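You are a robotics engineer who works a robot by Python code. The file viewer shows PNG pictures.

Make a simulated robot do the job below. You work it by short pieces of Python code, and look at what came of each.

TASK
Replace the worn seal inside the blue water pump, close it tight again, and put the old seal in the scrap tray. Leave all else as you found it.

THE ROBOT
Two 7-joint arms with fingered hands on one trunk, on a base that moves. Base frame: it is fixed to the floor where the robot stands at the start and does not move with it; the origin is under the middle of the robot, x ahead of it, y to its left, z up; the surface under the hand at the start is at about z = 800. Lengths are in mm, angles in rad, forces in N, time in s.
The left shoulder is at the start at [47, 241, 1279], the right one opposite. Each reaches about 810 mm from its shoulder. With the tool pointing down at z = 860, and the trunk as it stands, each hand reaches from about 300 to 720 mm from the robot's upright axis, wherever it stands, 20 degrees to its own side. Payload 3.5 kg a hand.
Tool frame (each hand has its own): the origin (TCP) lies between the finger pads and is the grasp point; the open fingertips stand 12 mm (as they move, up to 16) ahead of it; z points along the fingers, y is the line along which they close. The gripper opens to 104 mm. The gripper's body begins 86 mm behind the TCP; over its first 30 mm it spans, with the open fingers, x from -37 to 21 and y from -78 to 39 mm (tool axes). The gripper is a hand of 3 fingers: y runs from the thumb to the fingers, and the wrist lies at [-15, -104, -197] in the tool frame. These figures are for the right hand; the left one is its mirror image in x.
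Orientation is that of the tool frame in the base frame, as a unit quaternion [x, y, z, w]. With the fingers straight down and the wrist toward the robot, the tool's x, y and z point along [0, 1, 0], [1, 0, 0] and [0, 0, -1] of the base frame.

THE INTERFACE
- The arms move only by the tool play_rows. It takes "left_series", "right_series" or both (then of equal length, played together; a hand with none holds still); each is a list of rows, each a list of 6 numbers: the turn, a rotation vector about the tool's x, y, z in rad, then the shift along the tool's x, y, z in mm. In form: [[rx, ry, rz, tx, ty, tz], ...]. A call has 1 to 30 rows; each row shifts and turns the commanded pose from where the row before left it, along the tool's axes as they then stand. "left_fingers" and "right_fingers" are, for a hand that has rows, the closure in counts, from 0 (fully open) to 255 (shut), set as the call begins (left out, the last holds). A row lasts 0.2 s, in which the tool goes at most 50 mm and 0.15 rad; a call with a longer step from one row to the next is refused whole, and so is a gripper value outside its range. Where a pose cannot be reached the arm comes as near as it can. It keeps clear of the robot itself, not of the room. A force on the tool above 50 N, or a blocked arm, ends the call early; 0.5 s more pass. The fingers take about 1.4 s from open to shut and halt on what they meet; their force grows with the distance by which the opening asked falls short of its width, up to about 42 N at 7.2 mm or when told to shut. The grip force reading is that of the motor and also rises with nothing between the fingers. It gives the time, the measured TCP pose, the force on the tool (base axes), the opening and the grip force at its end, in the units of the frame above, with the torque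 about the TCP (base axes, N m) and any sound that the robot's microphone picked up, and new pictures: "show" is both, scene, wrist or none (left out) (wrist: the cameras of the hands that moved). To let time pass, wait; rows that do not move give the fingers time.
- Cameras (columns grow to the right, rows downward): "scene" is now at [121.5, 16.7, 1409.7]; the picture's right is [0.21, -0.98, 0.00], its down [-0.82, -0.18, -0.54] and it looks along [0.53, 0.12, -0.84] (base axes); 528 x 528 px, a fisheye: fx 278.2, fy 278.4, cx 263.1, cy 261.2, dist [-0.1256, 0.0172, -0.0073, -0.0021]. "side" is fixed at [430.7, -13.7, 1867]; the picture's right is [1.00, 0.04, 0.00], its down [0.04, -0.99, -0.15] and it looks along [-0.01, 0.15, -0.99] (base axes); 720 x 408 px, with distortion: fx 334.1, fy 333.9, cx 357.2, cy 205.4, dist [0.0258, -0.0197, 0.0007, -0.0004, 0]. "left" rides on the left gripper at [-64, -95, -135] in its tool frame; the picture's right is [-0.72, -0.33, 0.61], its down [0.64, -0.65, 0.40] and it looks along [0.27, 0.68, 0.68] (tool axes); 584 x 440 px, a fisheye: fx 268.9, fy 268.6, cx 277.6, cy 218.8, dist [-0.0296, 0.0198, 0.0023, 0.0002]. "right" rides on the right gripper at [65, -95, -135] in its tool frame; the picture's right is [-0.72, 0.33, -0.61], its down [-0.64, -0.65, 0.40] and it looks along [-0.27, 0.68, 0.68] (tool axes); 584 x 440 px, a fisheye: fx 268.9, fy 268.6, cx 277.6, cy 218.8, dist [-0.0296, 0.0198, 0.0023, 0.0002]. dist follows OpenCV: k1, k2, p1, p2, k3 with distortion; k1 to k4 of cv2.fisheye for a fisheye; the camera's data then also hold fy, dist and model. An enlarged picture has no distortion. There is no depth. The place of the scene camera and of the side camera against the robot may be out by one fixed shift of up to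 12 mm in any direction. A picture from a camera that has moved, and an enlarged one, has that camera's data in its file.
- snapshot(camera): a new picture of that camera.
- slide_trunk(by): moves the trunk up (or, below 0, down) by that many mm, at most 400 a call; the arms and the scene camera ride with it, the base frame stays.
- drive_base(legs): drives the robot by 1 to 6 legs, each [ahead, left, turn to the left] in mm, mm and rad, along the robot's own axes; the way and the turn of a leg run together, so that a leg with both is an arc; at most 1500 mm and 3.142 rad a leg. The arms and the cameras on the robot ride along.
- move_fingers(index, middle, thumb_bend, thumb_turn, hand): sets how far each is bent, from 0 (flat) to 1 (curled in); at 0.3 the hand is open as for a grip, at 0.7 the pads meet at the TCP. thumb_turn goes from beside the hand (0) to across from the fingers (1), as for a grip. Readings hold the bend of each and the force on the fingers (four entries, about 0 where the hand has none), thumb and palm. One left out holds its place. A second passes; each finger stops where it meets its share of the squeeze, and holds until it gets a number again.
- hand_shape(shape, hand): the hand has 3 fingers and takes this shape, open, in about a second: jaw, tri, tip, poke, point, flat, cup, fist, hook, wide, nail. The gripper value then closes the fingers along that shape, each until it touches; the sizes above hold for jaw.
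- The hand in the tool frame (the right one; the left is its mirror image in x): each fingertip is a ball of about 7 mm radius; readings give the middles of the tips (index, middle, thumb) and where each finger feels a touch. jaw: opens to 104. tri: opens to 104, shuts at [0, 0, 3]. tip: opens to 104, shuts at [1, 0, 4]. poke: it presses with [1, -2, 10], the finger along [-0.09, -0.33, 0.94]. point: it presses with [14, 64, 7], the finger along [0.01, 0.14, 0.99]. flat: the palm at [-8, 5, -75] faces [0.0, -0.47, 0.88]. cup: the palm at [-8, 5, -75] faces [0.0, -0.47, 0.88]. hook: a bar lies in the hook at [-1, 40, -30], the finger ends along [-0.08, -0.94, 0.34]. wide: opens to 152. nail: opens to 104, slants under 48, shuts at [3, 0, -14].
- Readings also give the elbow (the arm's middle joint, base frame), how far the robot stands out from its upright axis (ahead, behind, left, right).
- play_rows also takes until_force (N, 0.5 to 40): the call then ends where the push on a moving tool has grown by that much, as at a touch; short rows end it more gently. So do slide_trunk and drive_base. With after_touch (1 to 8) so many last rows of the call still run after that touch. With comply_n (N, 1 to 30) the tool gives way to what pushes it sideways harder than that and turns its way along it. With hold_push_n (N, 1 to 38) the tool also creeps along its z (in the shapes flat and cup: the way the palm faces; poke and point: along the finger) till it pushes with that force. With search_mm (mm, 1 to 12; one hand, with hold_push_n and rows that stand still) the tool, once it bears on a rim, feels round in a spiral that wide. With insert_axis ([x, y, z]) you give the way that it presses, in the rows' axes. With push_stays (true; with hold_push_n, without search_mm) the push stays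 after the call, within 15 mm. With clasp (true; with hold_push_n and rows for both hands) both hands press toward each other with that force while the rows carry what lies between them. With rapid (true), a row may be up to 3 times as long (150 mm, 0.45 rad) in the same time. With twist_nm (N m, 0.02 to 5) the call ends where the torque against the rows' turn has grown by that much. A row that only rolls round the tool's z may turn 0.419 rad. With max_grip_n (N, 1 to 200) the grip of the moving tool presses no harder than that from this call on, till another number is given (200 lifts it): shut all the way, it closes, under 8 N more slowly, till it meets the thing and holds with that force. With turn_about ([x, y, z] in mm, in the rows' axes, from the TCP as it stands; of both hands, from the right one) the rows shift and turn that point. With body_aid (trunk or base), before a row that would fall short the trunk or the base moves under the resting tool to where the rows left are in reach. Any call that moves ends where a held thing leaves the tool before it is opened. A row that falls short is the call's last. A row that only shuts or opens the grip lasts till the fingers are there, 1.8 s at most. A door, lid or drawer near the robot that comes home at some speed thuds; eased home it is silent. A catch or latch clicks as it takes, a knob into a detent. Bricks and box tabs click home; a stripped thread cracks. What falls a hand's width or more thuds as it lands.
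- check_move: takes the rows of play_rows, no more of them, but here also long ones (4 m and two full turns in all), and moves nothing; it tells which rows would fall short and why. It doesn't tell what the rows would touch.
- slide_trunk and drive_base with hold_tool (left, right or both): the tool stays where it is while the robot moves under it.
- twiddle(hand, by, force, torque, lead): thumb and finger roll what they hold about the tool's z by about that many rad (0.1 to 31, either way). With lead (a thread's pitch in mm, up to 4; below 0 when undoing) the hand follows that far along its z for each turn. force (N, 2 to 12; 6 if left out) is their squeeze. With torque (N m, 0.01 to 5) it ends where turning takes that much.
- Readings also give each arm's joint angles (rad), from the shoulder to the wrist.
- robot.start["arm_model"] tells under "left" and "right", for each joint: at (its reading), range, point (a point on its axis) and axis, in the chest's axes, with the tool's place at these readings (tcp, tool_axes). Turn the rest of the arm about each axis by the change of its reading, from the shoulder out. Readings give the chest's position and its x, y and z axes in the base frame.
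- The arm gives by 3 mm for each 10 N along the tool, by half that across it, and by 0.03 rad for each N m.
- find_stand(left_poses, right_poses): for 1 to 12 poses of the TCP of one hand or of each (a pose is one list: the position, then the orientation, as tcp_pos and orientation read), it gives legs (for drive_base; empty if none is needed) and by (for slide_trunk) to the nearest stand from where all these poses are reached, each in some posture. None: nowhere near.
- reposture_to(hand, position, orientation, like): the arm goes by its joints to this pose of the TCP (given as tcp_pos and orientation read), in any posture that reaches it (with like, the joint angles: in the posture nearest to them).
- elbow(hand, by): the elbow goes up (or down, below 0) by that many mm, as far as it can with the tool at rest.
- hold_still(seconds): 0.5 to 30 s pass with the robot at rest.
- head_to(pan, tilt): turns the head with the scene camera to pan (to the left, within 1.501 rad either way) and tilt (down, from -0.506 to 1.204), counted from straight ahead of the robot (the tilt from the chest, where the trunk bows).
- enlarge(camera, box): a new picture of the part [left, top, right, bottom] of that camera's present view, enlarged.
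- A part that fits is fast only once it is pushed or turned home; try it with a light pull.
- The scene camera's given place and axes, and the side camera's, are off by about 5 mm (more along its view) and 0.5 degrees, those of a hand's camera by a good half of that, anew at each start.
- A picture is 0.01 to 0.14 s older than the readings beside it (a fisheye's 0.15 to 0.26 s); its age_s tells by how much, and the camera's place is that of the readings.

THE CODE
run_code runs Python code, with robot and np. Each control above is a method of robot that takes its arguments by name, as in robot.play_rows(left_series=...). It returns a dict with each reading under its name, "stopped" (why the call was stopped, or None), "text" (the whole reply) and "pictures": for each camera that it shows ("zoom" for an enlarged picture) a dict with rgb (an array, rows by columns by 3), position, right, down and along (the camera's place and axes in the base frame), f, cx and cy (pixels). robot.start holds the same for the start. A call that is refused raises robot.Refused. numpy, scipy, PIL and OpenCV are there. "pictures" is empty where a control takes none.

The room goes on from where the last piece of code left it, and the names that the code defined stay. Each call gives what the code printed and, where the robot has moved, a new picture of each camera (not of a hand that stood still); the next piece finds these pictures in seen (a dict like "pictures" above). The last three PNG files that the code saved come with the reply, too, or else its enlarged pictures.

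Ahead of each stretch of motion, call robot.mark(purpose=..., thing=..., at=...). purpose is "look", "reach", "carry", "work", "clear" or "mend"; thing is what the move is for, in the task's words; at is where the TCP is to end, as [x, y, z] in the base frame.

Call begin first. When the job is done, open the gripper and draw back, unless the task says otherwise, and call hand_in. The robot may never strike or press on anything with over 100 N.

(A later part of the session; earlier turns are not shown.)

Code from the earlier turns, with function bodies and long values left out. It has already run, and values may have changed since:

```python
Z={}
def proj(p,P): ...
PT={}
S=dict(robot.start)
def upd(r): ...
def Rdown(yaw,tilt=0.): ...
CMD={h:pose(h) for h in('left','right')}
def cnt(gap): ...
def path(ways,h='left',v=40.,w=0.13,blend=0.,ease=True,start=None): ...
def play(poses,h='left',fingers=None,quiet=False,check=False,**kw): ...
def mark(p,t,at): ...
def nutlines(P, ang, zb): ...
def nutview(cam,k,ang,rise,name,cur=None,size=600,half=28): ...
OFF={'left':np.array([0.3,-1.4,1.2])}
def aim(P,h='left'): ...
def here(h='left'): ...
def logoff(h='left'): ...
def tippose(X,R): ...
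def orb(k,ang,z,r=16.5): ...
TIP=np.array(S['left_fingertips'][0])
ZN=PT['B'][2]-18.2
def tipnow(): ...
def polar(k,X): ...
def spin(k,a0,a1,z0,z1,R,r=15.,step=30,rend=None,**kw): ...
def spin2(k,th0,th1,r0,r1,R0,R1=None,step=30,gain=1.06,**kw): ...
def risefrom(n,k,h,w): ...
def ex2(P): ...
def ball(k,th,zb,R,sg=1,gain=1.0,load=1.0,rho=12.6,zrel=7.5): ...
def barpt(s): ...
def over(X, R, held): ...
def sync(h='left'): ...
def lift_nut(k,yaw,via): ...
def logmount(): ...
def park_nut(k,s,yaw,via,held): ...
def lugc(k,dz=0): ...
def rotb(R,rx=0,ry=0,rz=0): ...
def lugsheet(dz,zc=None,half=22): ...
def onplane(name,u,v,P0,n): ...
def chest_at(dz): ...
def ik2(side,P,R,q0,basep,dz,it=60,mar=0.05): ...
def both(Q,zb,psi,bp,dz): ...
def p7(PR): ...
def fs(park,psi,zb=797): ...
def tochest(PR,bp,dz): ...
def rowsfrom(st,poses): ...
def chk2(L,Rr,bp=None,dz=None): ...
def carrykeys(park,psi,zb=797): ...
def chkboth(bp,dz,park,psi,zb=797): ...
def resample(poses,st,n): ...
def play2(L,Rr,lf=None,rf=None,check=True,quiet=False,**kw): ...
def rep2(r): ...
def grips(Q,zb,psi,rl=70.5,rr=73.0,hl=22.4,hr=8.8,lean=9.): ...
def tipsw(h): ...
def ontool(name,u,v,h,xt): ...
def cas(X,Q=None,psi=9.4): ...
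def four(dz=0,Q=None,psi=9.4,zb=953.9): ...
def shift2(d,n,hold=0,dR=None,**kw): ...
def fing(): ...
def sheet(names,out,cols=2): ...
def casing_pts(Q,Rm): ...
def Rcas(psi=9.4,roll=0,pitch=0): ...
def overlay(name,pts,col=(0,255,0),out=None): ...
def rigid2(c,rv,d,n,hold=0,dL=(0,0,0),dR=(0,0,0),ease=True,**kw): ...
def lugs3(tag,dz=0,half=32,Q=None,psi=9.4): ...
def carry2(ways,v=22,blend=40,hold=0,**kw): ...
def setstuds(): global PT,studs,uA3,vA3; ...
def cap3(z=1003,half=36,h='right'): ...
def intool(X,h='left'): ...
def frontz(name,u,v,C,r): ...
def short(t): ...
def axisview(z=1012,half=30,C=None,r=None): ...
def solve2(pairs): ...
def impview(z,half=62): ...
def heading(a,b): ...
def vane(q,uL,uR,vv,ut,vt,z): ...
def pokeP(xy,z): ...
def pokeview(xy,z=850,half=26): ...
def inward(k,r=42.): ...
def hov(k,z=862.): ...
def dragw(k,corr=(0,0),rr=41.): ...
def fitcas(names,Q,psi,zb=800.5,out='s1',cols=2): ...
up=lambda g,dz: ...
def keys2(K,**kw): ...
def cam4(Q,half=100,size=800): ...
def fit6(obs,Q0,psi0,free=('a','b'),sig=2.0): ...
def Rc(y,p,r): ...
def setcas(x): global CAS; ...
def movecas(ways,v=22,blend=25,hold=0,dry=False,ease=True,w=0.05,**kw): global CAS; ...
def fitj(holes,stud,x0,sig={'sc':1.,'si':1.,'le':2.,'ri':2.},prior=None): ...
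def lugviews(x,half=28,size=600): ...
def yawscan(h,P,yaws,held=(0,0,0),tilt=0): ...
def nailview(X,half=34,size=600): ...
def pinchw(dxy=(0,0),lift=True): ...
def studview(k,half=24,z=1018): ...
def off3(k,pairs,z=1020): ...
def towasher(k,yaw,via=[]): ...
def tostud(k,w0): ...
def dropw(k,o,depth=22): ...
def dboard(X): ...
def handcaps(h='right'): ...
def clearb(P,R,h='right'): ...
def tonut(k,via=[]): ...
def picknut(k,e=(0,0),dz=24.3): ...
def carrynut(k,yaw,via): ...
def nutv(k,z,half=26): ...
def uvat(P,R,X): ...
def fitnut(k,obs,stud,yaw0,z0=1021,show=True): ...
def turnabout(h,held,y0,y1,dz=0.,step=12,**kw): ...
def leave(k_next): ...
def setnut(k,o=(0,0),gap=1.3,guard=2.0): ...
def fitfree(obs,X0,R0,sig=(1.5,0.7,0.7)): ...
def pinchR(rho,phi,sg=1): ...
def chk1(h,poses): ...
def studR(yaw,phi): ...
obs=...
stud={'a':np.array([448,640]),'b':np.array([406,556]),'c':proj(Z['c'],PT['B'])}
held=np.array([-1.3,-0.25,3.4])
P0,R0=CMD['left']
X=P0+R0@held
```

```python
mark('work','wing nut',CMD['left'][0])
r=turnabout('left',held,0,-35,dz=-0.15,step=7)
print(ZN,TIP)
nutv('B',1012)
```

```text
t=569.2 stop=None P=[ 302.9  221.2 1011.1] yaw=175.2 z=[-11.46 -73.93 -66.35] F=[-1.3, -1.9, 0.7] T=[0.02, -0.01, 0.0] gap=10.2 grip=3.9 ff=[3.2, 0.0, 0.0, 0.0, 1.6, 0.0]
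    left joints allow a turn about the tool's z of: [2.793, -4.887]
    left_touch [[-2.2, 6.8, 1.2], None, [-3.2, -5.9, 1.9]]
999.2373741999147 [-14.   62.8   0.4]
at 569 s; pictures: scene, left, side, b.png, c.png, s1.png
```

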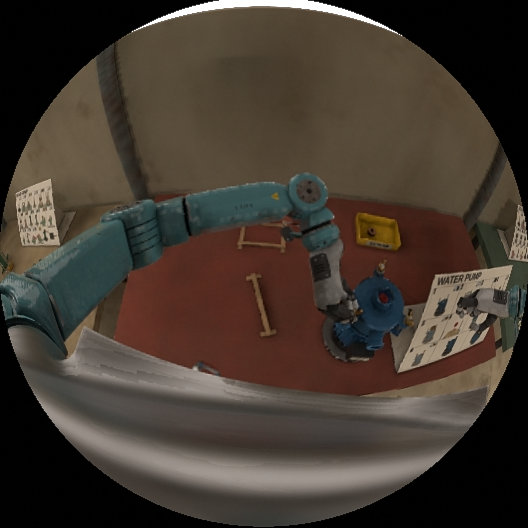

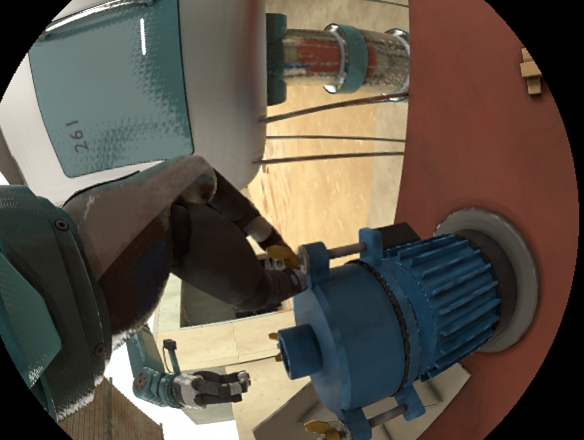

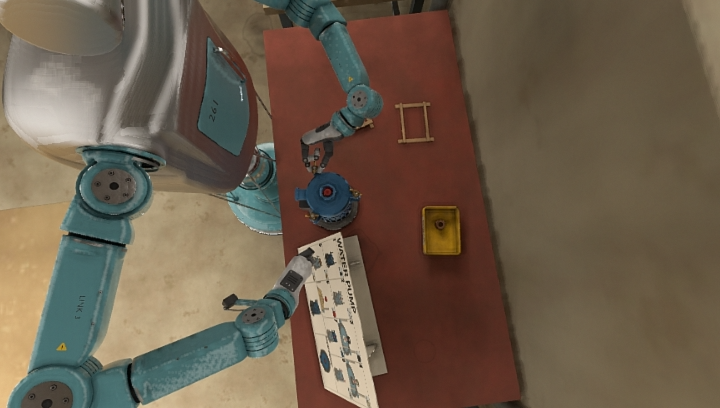

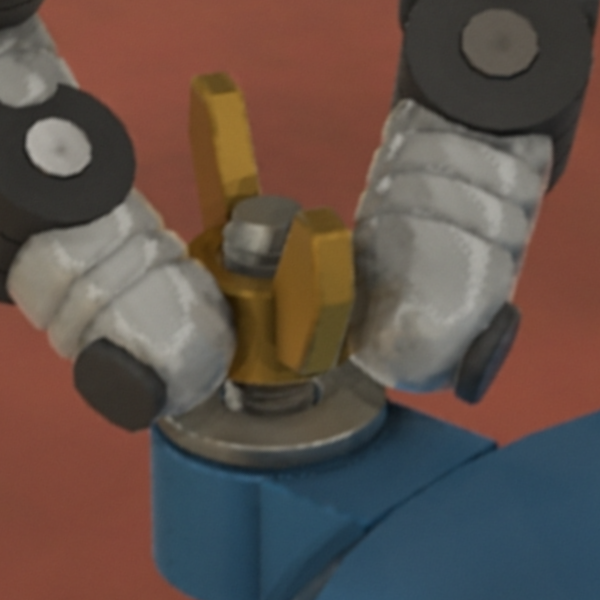

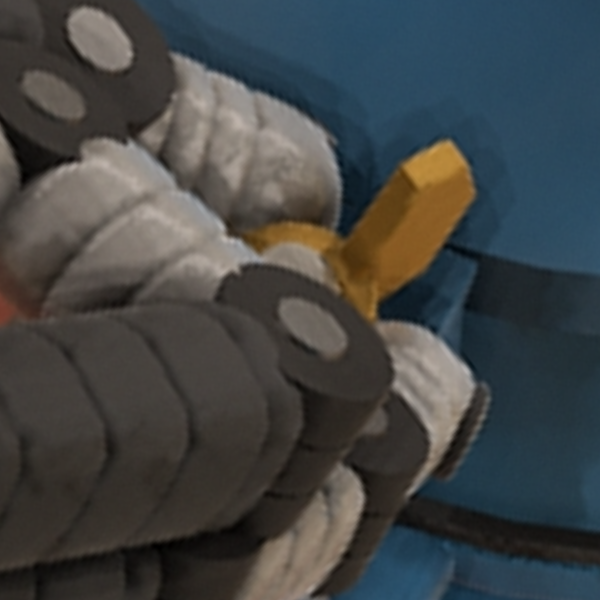

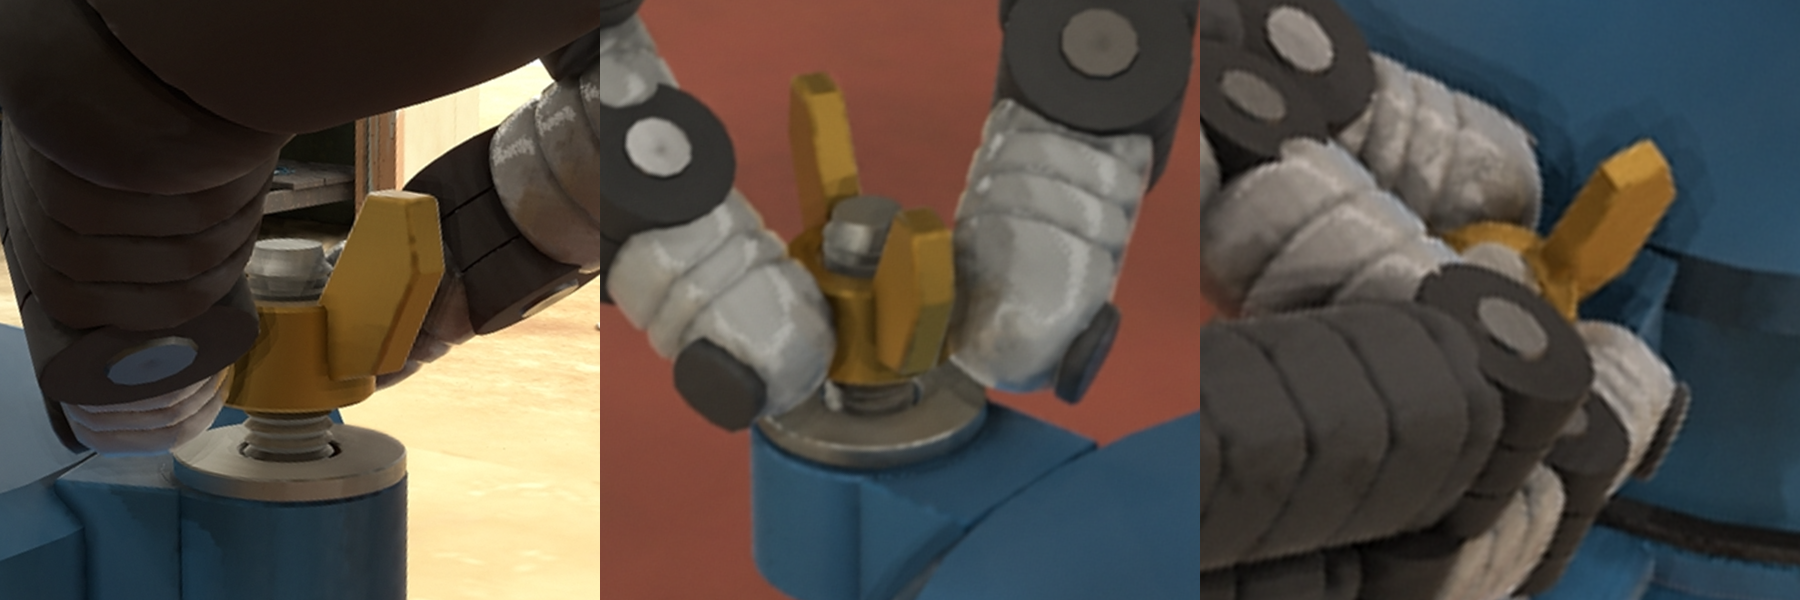

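```python
P0,R0=CMD['left']
RB_=Rdown(-82,3)
def entry(k,thw,rise,r=17.3,lead=80):
    a=np.radians(thw+lead); return np.array([PT[k][0]+r*np.cos(a),PT[k][1]+r*np.sin(a),max(ZN+rise+7.5,ZN+9.5)])
E=entry('B',-89,5)
hov=tippose(E+[0,0,38],RB_)
back=P0-R0[:,2]*30+[0,0,8]
ps=path([(back,R0),hov],'left',v=30,w=0.14,blend=14)
print(len(ps),chk1('left',ps+[tippose(E,RB_)]),hov[0])
mark('clear','wing nut',hov[0])
r=play([CMD['left']]*1,'left',fingers=cnt(30),max_grip_n=200)
r=play(ps,'left')
mark('reach','wing nut',tippose(E,RB_)[0])
r=upd(robot.hand_shape(shape='point',hand='left')); print(S['left_fingertips'])
nutview('right','B',-89,5,'a'); nutview('scene','B',-89,5,'b'); nutview('left','B',-89,5,'c'); sheet(list('abc'),'s1',3)
print(polar('B',tipnow()))
```

```text
17 OK [ 322.65  284.71 1053.92]
t=570.5 stop=None P=[ 304.   221.  1009.9] yaw=175.1 z=[-11.32 -73.93 -66.38] F=[0.3, -0.3, 0.3] T=[0.03, 0.01, -0.01] gap=28.4 grip=0.1 ff=[0.1, 0.1, 0.0, 0.0, 0.0, 0.0]
    left joints allow a turn about the tool's z of: [2.793, -4.887]
    left_mean force [-0.21, -0.91, 0.06]
t=574.5 stop=None P=[ 320.3  286.1 1055.4] yaw=-81.9 z=[ -0.78   5.36 -99.85] F=[0.5, 0.0, -0.2] T=[0.01, 0.02, 0.0] gap=28.8 grip=0.1 ff=[0.0, 0.0, 0.0, 0.0, 0.0, 0.0]
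    left joints allow a turn about the tool's z of: [6.283, -0.349]
[[-13.5, 65.5, -1.1], [9.0, -7.7, -51.8], [-17.4, 32.1, -27.7]]
(np.float64(15.1), np.float64(346.6), np.float64(1053.2))
at 576 s; pictures: scene, left, side, b.png, c.png, s1.png
```

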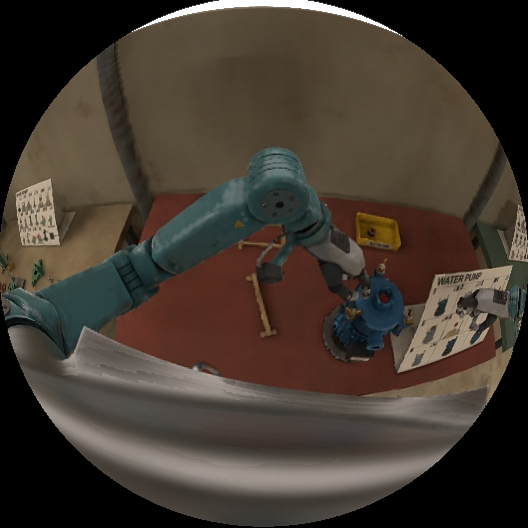

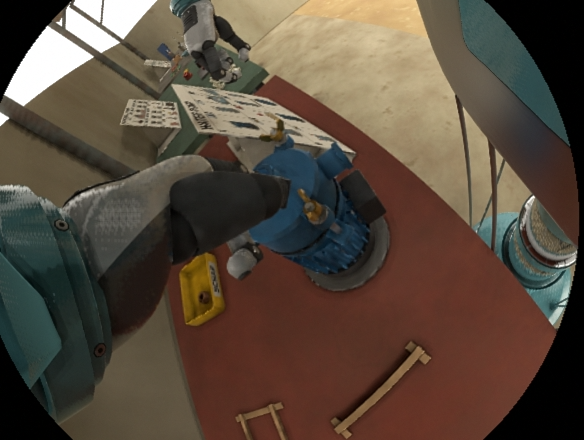

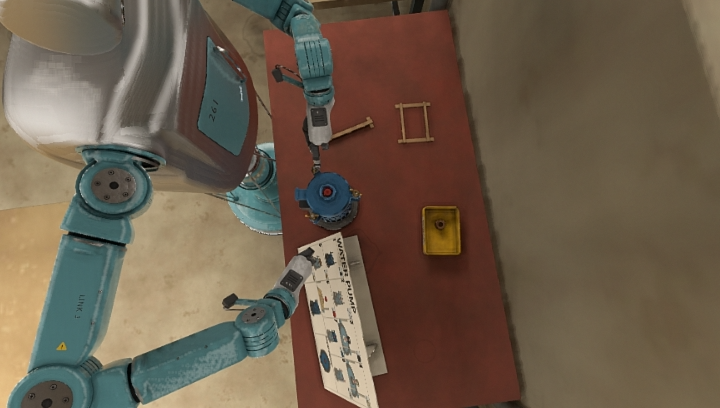

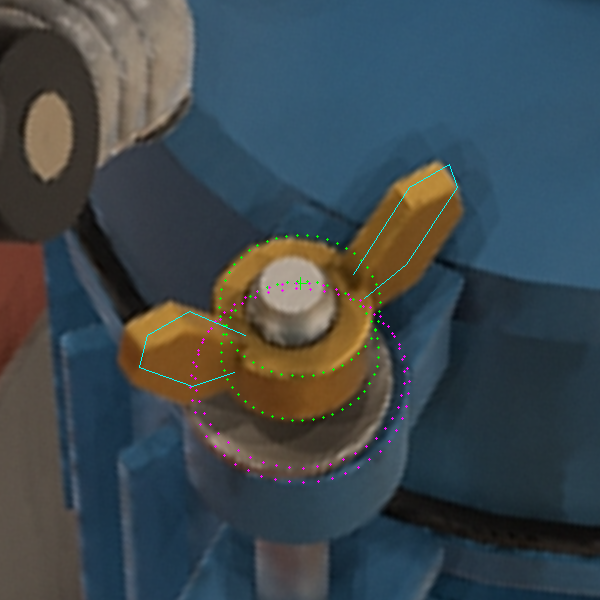

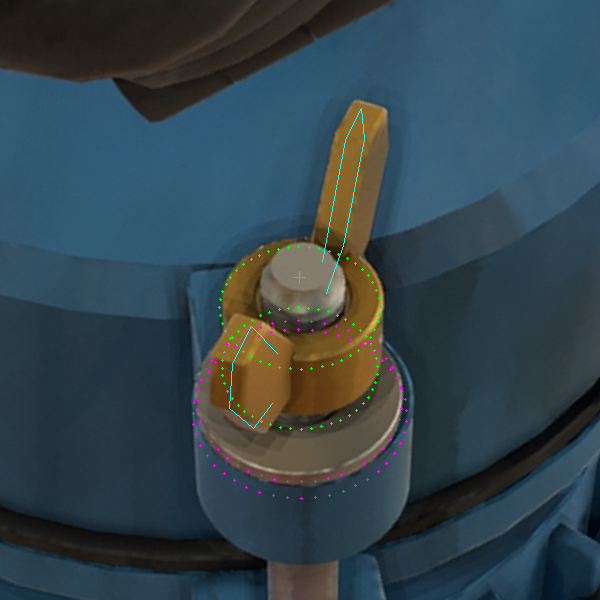

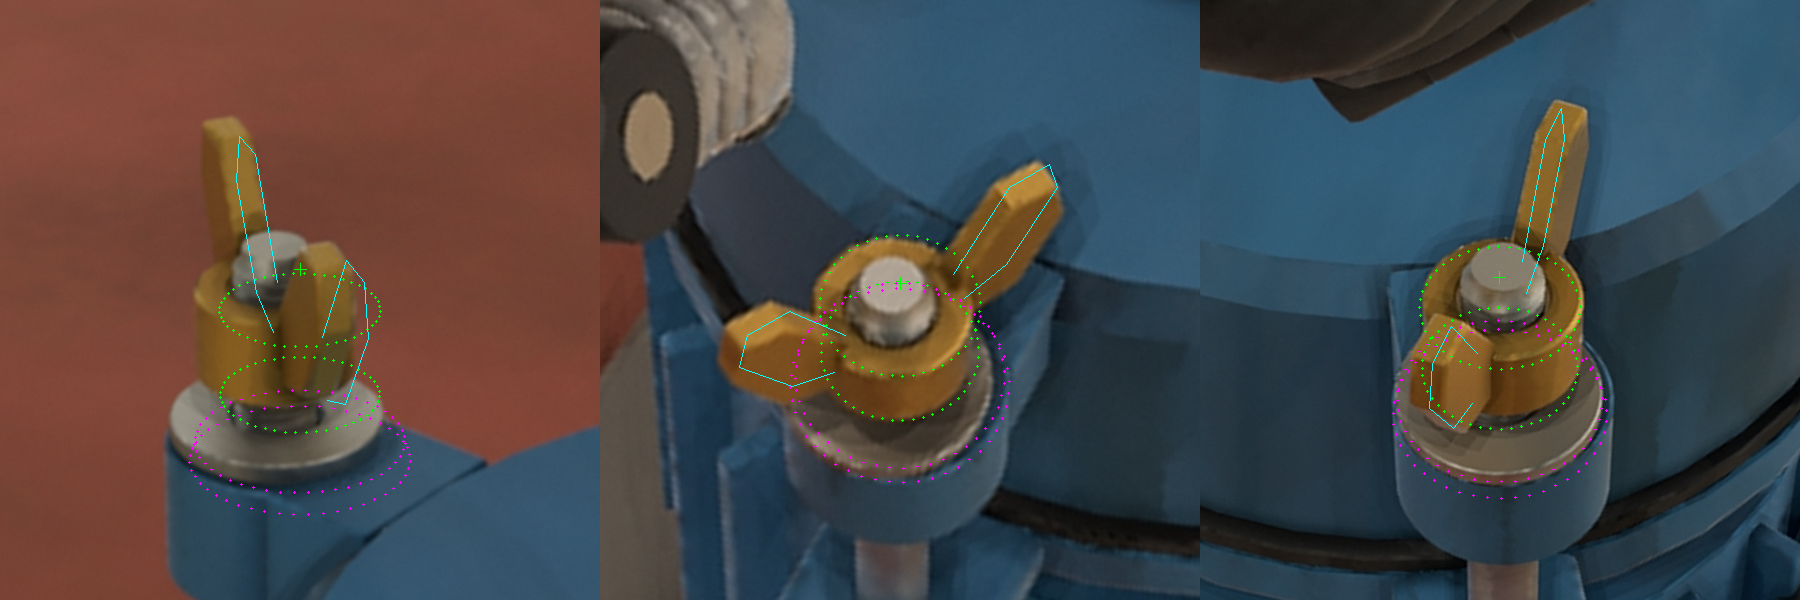

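```python
OFF['left']=np.array([-2.1,1.1,1.2])
r=play(path([tippose(E+[0,0,14],RB_),tippose(E,RB_)],'left',v=14,blend=5),'left')
pp=polar('B',tipnow()); print(pp,S['left_fingertips'][0])
if not r.get('stopped') and 14.5<pp[0]<20 and abs(pp[2]-E[2])<3:
    mark('work','wing nut',CMD['left'][0])
    r=spin2('B',-89+45,-89-700,5,2.6,RB_,step=25.5,gain=1.04)
nutview('right','B',-789,2.6,'a'); nutview('scene','B',-789,2.6,'b'); nutview('left','B',-789,2.6,'c'); sheet(list('abc'),'s1',3)
```

```text
t=577.4 stop=None P=[ 325.5  282.4 1015.1] yaw=-82.0 z=[ -0.76   5.16 -99.86] F=[-0.6, 0.1, -0.7] T=[-0.01, 0.0, -0.02] gap=0.0 grip=0.1 ff=[0.1, 0.1, 0.0, 0.1, 0.0, 0.0]
    left joints allow a turn about the tool's z of: [6.283, -0.349]
(np.float64(19.5), np.float64(345.8), np.float64(1012.2)) [-14.1, 63.0, -0.4]
t=583.9 stop=None P=[ 320.4  276.  1013.6] yaw=-81.7 z=[ -0.59   5.37 -99.85] F=[0.9, 2.9, -1.3] T=[0.02, 0.0, 0.07] gap=96.2 grip=0.1 ff=[2.5, 0.0, 0.0, 0.0, 0.0, 0.1]
    left joints allow a turn about the tool's z of: [6.283, -0.349]
    left_touch [[-16.6, 61.7, -2.2], None, None]
   tip [-11.0, 58.6, 1.3] (np.float64(17.7), np.float64(339.1), np.float64(1009.1))
at 584 s; pictures: scene, left, side, b.png, c.png, s1.png
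```

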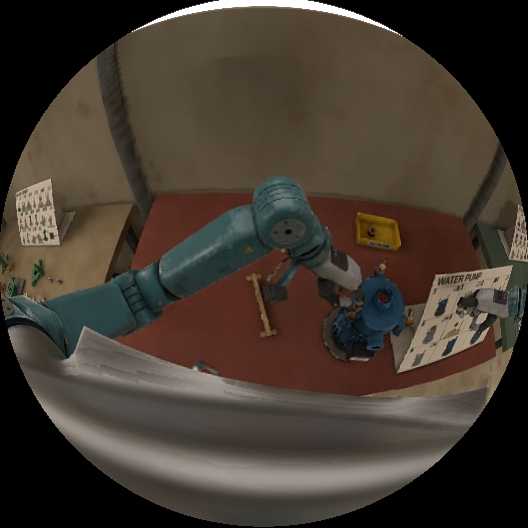

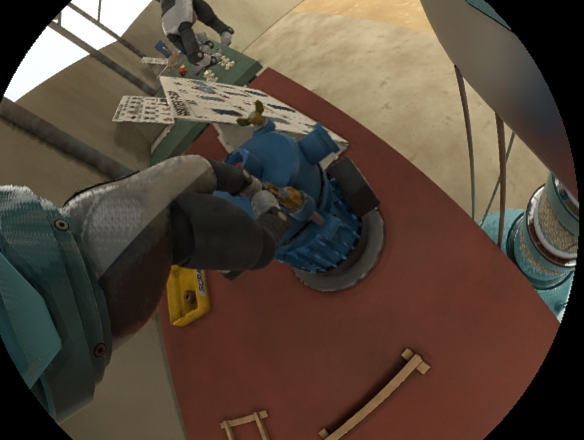

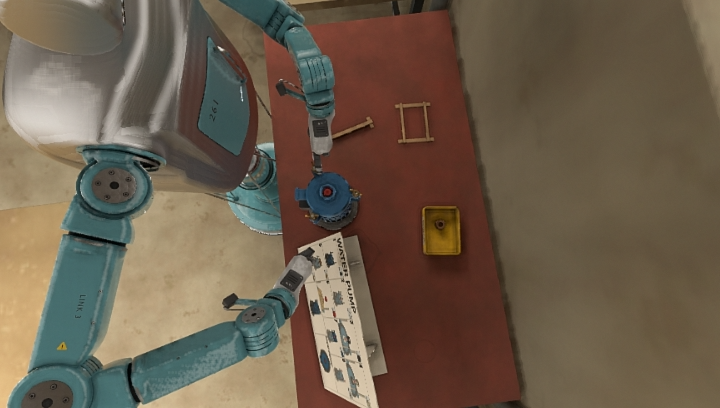

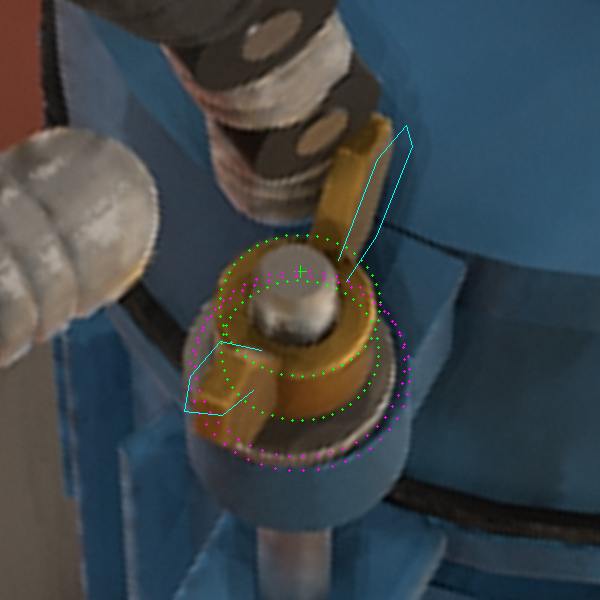

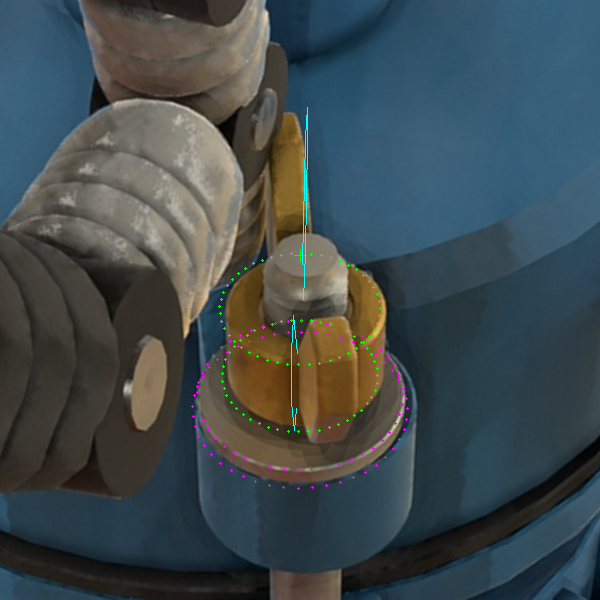

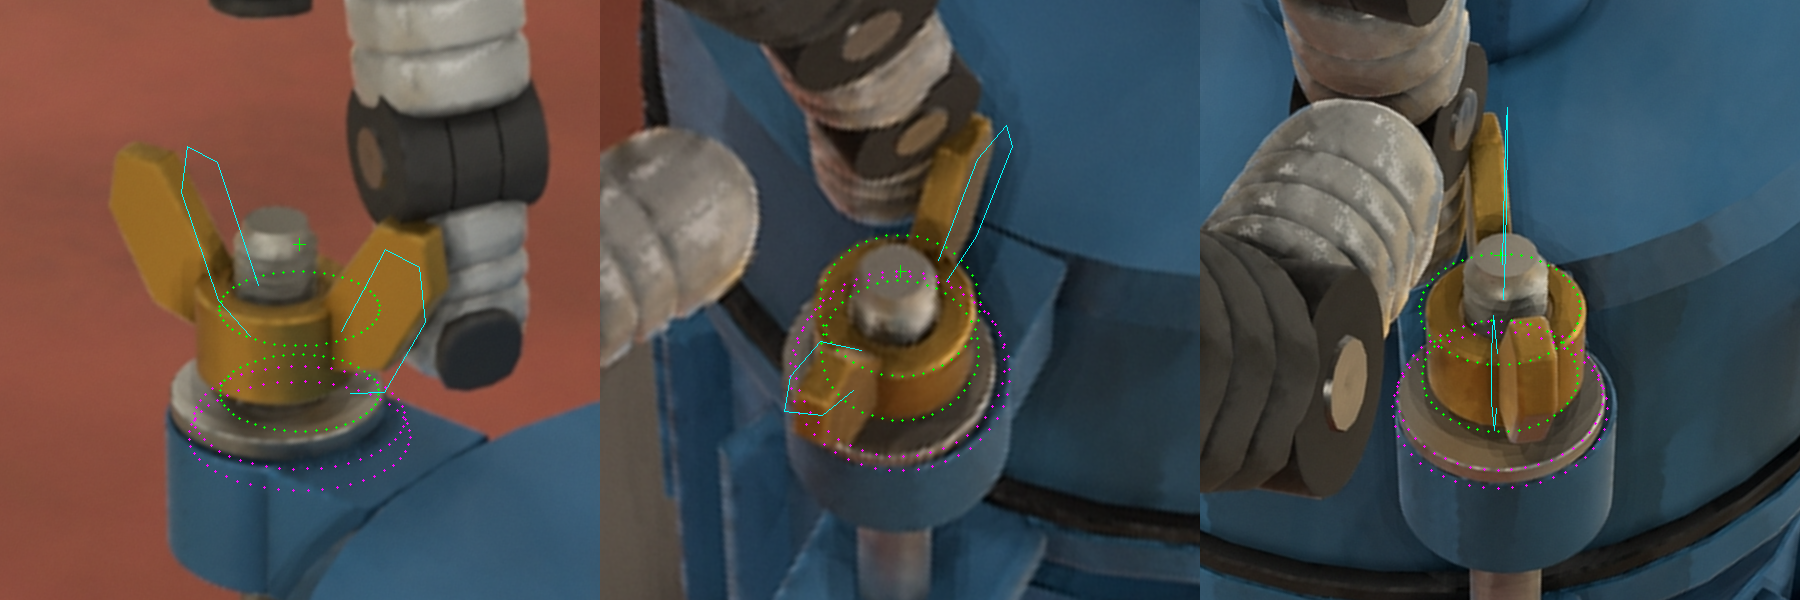

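```python
OFF['left']=np.array([-1.2,0.8,1.0])
r=spin2('B',-789,-789-600,2.6,0.5,RB_,step=25.5,gain=1.04)
nutview('right','B',-1389,0.5,'a'); nutview('scene','B',-1389,0.5,'b'); nutview('left','B',-1389,0.5,'c'); sheet(list('abc'),'s1',3)
```

```text
t=589.5 stop=None P=[ 307.8  300.2 1012.3] yaw=-82.2 z=[ -0.95   5.15 -99.86] F=[-2.5, 0.5, 0.1] T=[-0.02, 0.01, -0.18] gap=96.2 grip=0.1 ff=[2.3, 0.1, 0.0, 0.0, 0.1, 0.0]
    left joints allow a turn about the tool's z of: [4.538, -0.349]
    left_touch [[-9.7, 63.3, -3.4], None, None]
   tip [-13.9, 58.1, 1.0] (np.float64(18.0), np.float64(88.5), np.float64(1008.3))
at 590 s; pictures: scene, left, side, b.png, c.png, s1.png
```

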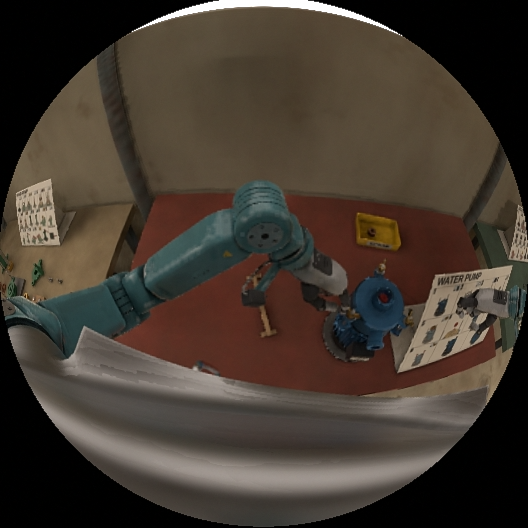

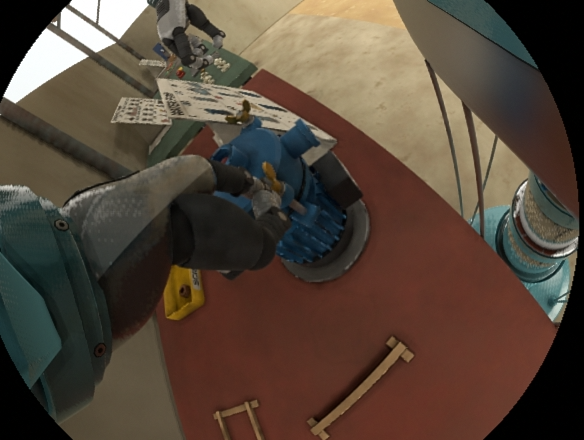

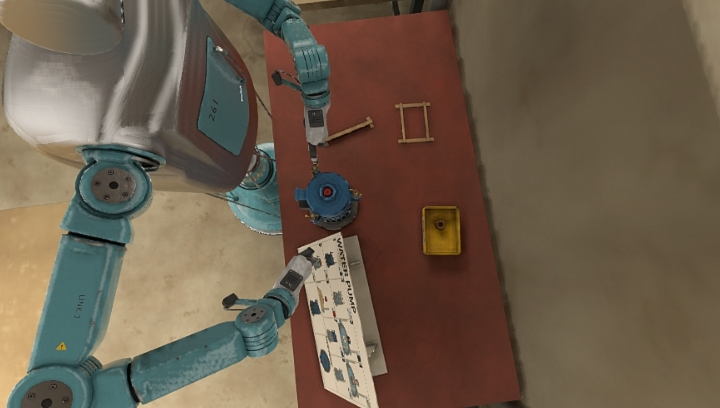

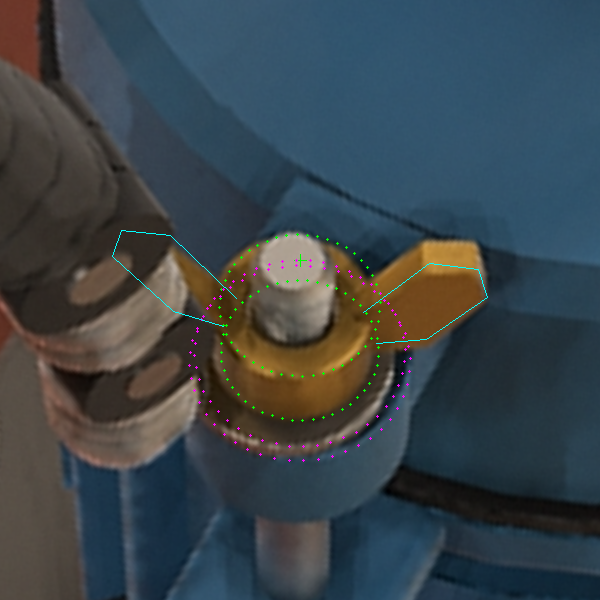

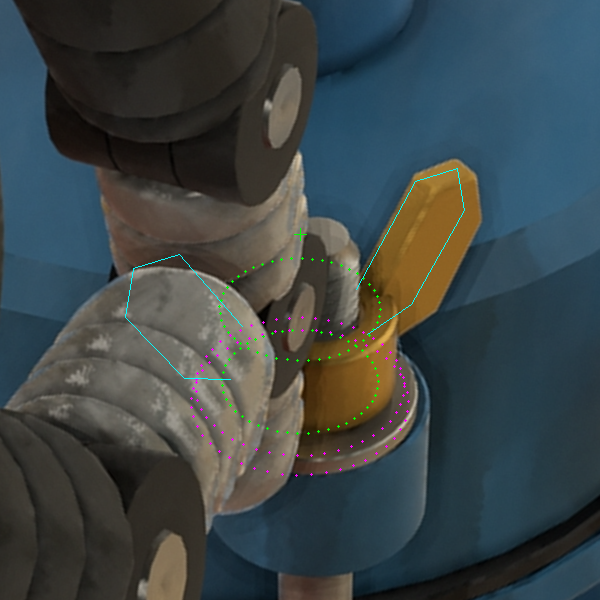

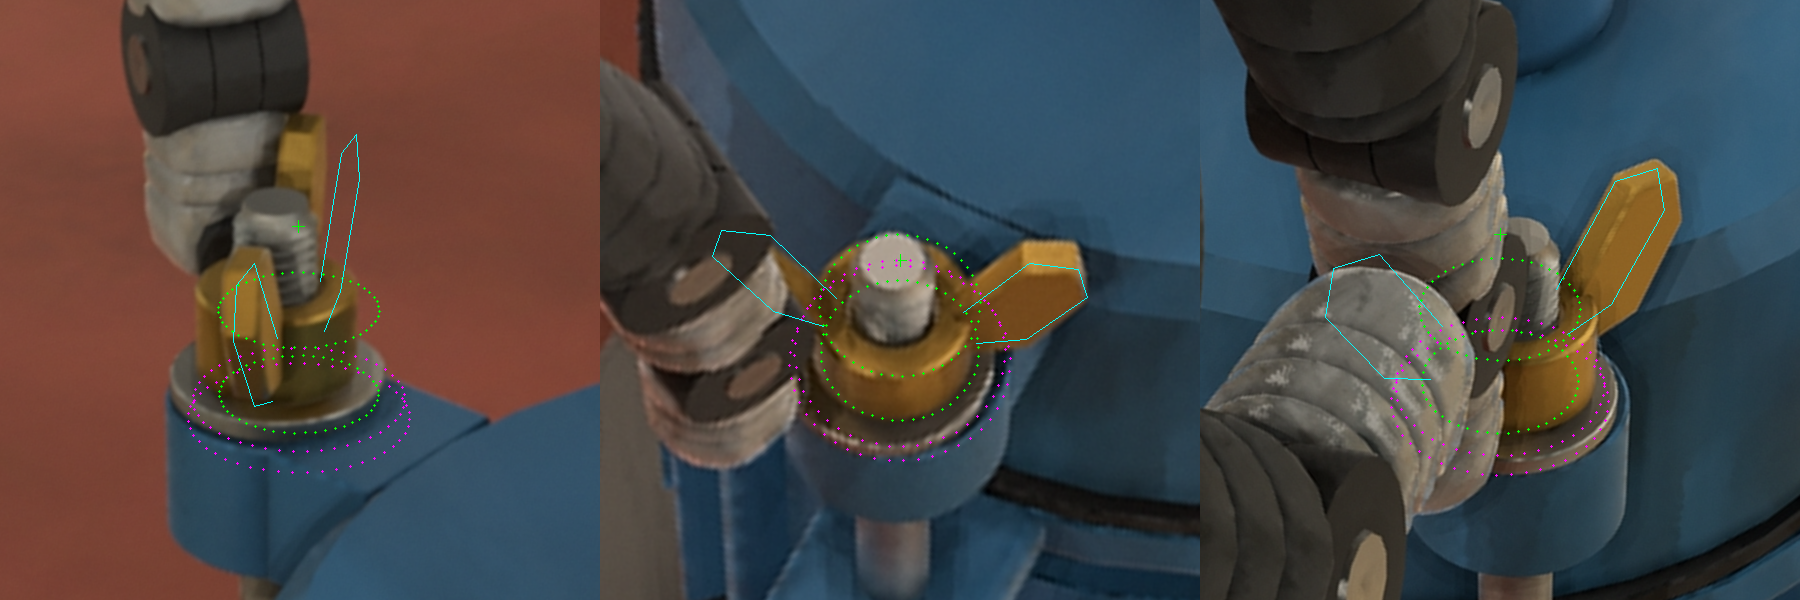

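```python
def seat(k,th0,th1,R,step=15,guard=2.2):
    n=int(np.ceil(abs(th1-th0)/step)); ths=[th0+(th1-th0)*i/n for i in range(1,n+1)]
    ps=[tippose(ball(k,t,ZN,R,-1),R) for t in ths]; off=OFF['left'].copy()
    r=play(ps,'left',until_force=guard)
    if r.get('stopped'):
        import re
        i=int(re.search(r'row (\d+)',r['stopped']).group(1)); print('stopped near',ths[i-1])
    print('   tip',S['left_fingertips'][0],polar(k,tipnow())); return r
r=seat('B',-1389,-1389-165,RB_)
nutview('right','B',-1523,0,'a'); nutview('scene','B',-1523,0,'b'); nutview('left','B',-1523,0,'c'); sheet(list('abc'),'s1',3)
```

```text
t=591.3 stop=stopped in row 3 (left hand): the force on the tool changed by as much as was asked; the commanded pose now lies on the row's line, as far along as the tool got P=[ 312.9  300.  1010.6] yaw=-81.6 z=[ -0.61   5.57 -99.84] F=[1.8, 0.4, 0.1] T=[0.05, -0.01, 0.1] gap=96.2 grip=0.2 ff=[2.1, 0.0, 0.0, 0.1, 0.0, 0.0]
    left joints allow a turn about the tool's z of: [6.283, -0.349] | stopped in row 3 (left hand): the force on the tool changed by as much as was asked; the commanded pose now lies on the row's line, as far along as the tool got
    left_touch [[-16.2, 70.2, -0.8], None, None]
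stopped near -1434.0
   tip [-11.9, 65.8, -2.2] (np.float64(13.8), np.float64(47.9), np.float64(1009.1))
at 591 s; pictures: scene, left, side, b.png, c.png, s1.png
```

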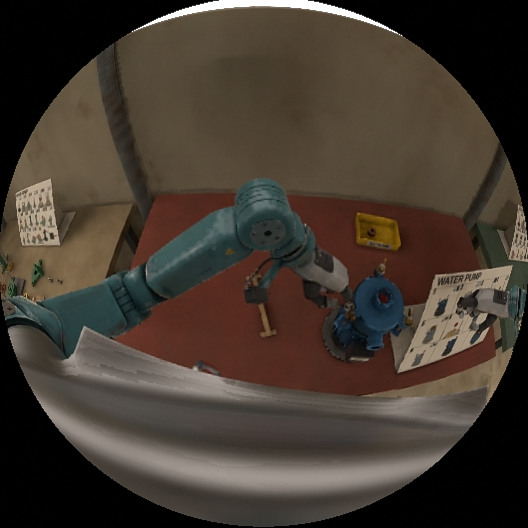

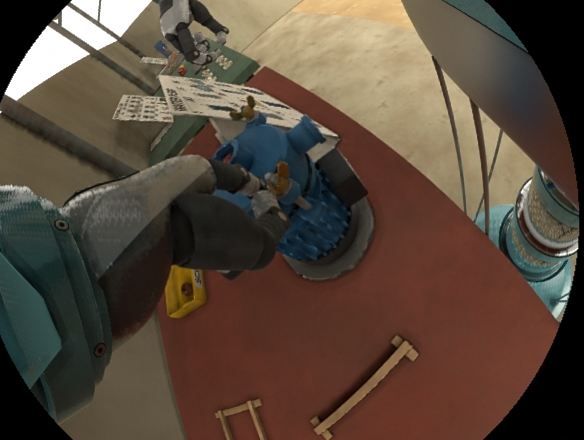

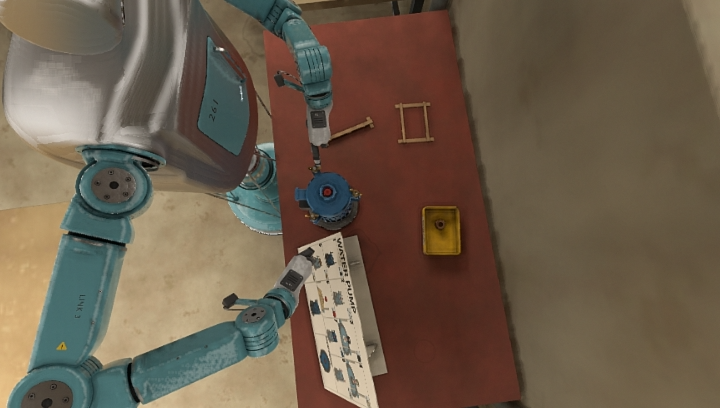

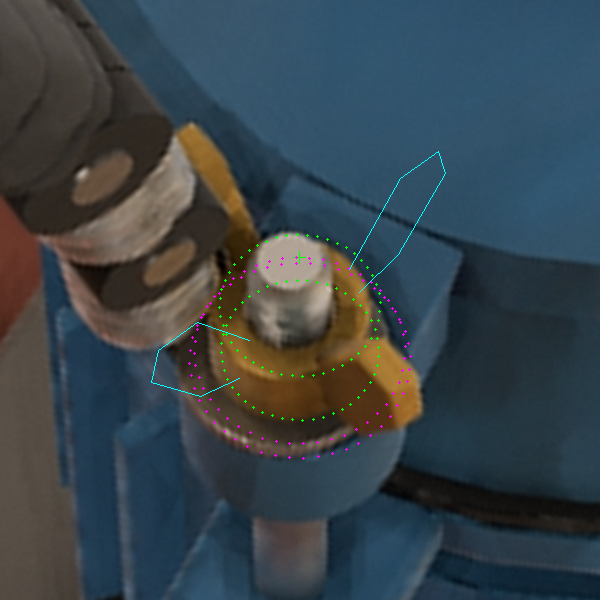

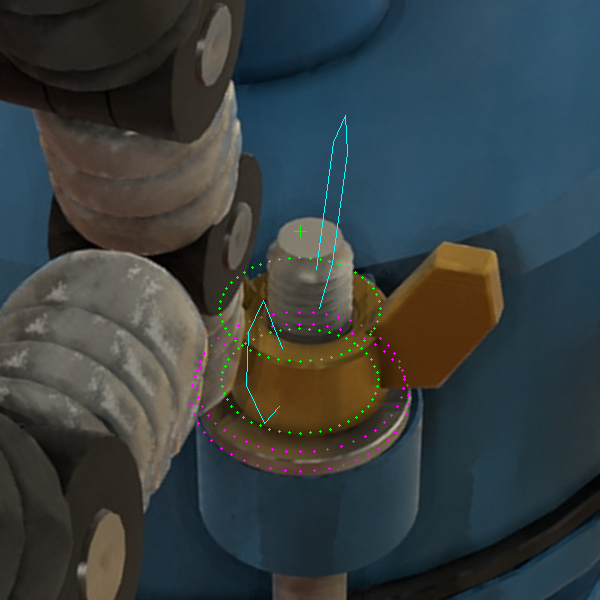

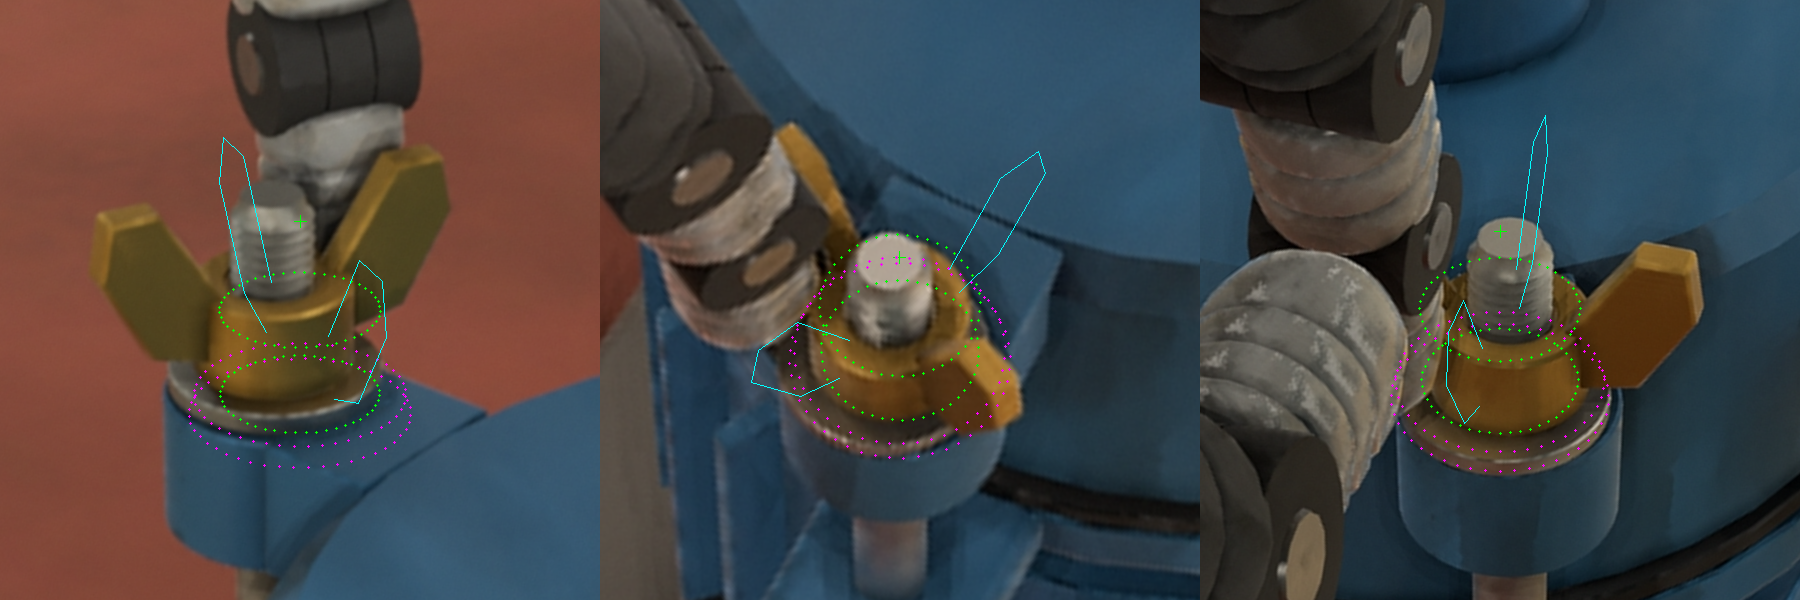

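```python
r=spin2('B',-1432,-1515,0.3,0,RB_,step=17,gain=1.02)
print(S['left_finger forces'])
if S['left_finger forces'][0]<3.6:
    r=spin2('B',-1515,-1533,0,0,RB_,step=9,gain=1.0)
nutview('right','B',-1523,0,'a'); nutview('scene','B',-1523,0,'b'); nutview('left','B',-1523,0,'c'); sheet(list('abc'),'s1',3)
```

```text
t=592.8 stop=None P=[ 317.6  275.8 1014.5] yaw=-82.0 z=[ -0.55   4.97 -99.87] F=[2.6, 1.2, -0.2] T=[0.03, -0.01, 0.07] gap=0.1 grip=0.0 ff=[2.2, 0.1, 0.0, 0.1, 0.1, 0.1]
    left joints allow a turn about the tool's z of: [6.283, -0.349]
    left_touch [[-19.7, 66.2, -3.6], None, None]
   tip [-13.7, 65.7, -0.6] (np.float64(18.3), np.float64(310.1), np.float64(1011.8))
[2.2, 0.1, 0.0, 0.1, 0.1, 0.1]
t=593.8 stop=None P=[ 314.4  273.  1014.3] yaw=-81.9 z=[ -0.54   4.77 -99.88] F=[3.3, -0.5, -0.5] T=[0.04, -0.01, 0.2] gap=96.3 grip=0.1 ff=[2.8, 0.0, 0.0, 0.1, 0.0, 0.0]
    left joints allow a turn about the tool's z of: [6.283, -0.349]
    left_touch [[-19.2, 62.5, -3.9], None, None]
   tip [-14.4, 64.3, -1.5] (np.float64(17.4), np.float64(296.7), np.float64(1012.7))
at 594 s; pictures: scene, left, side, b.png, c.png, s1.png
```

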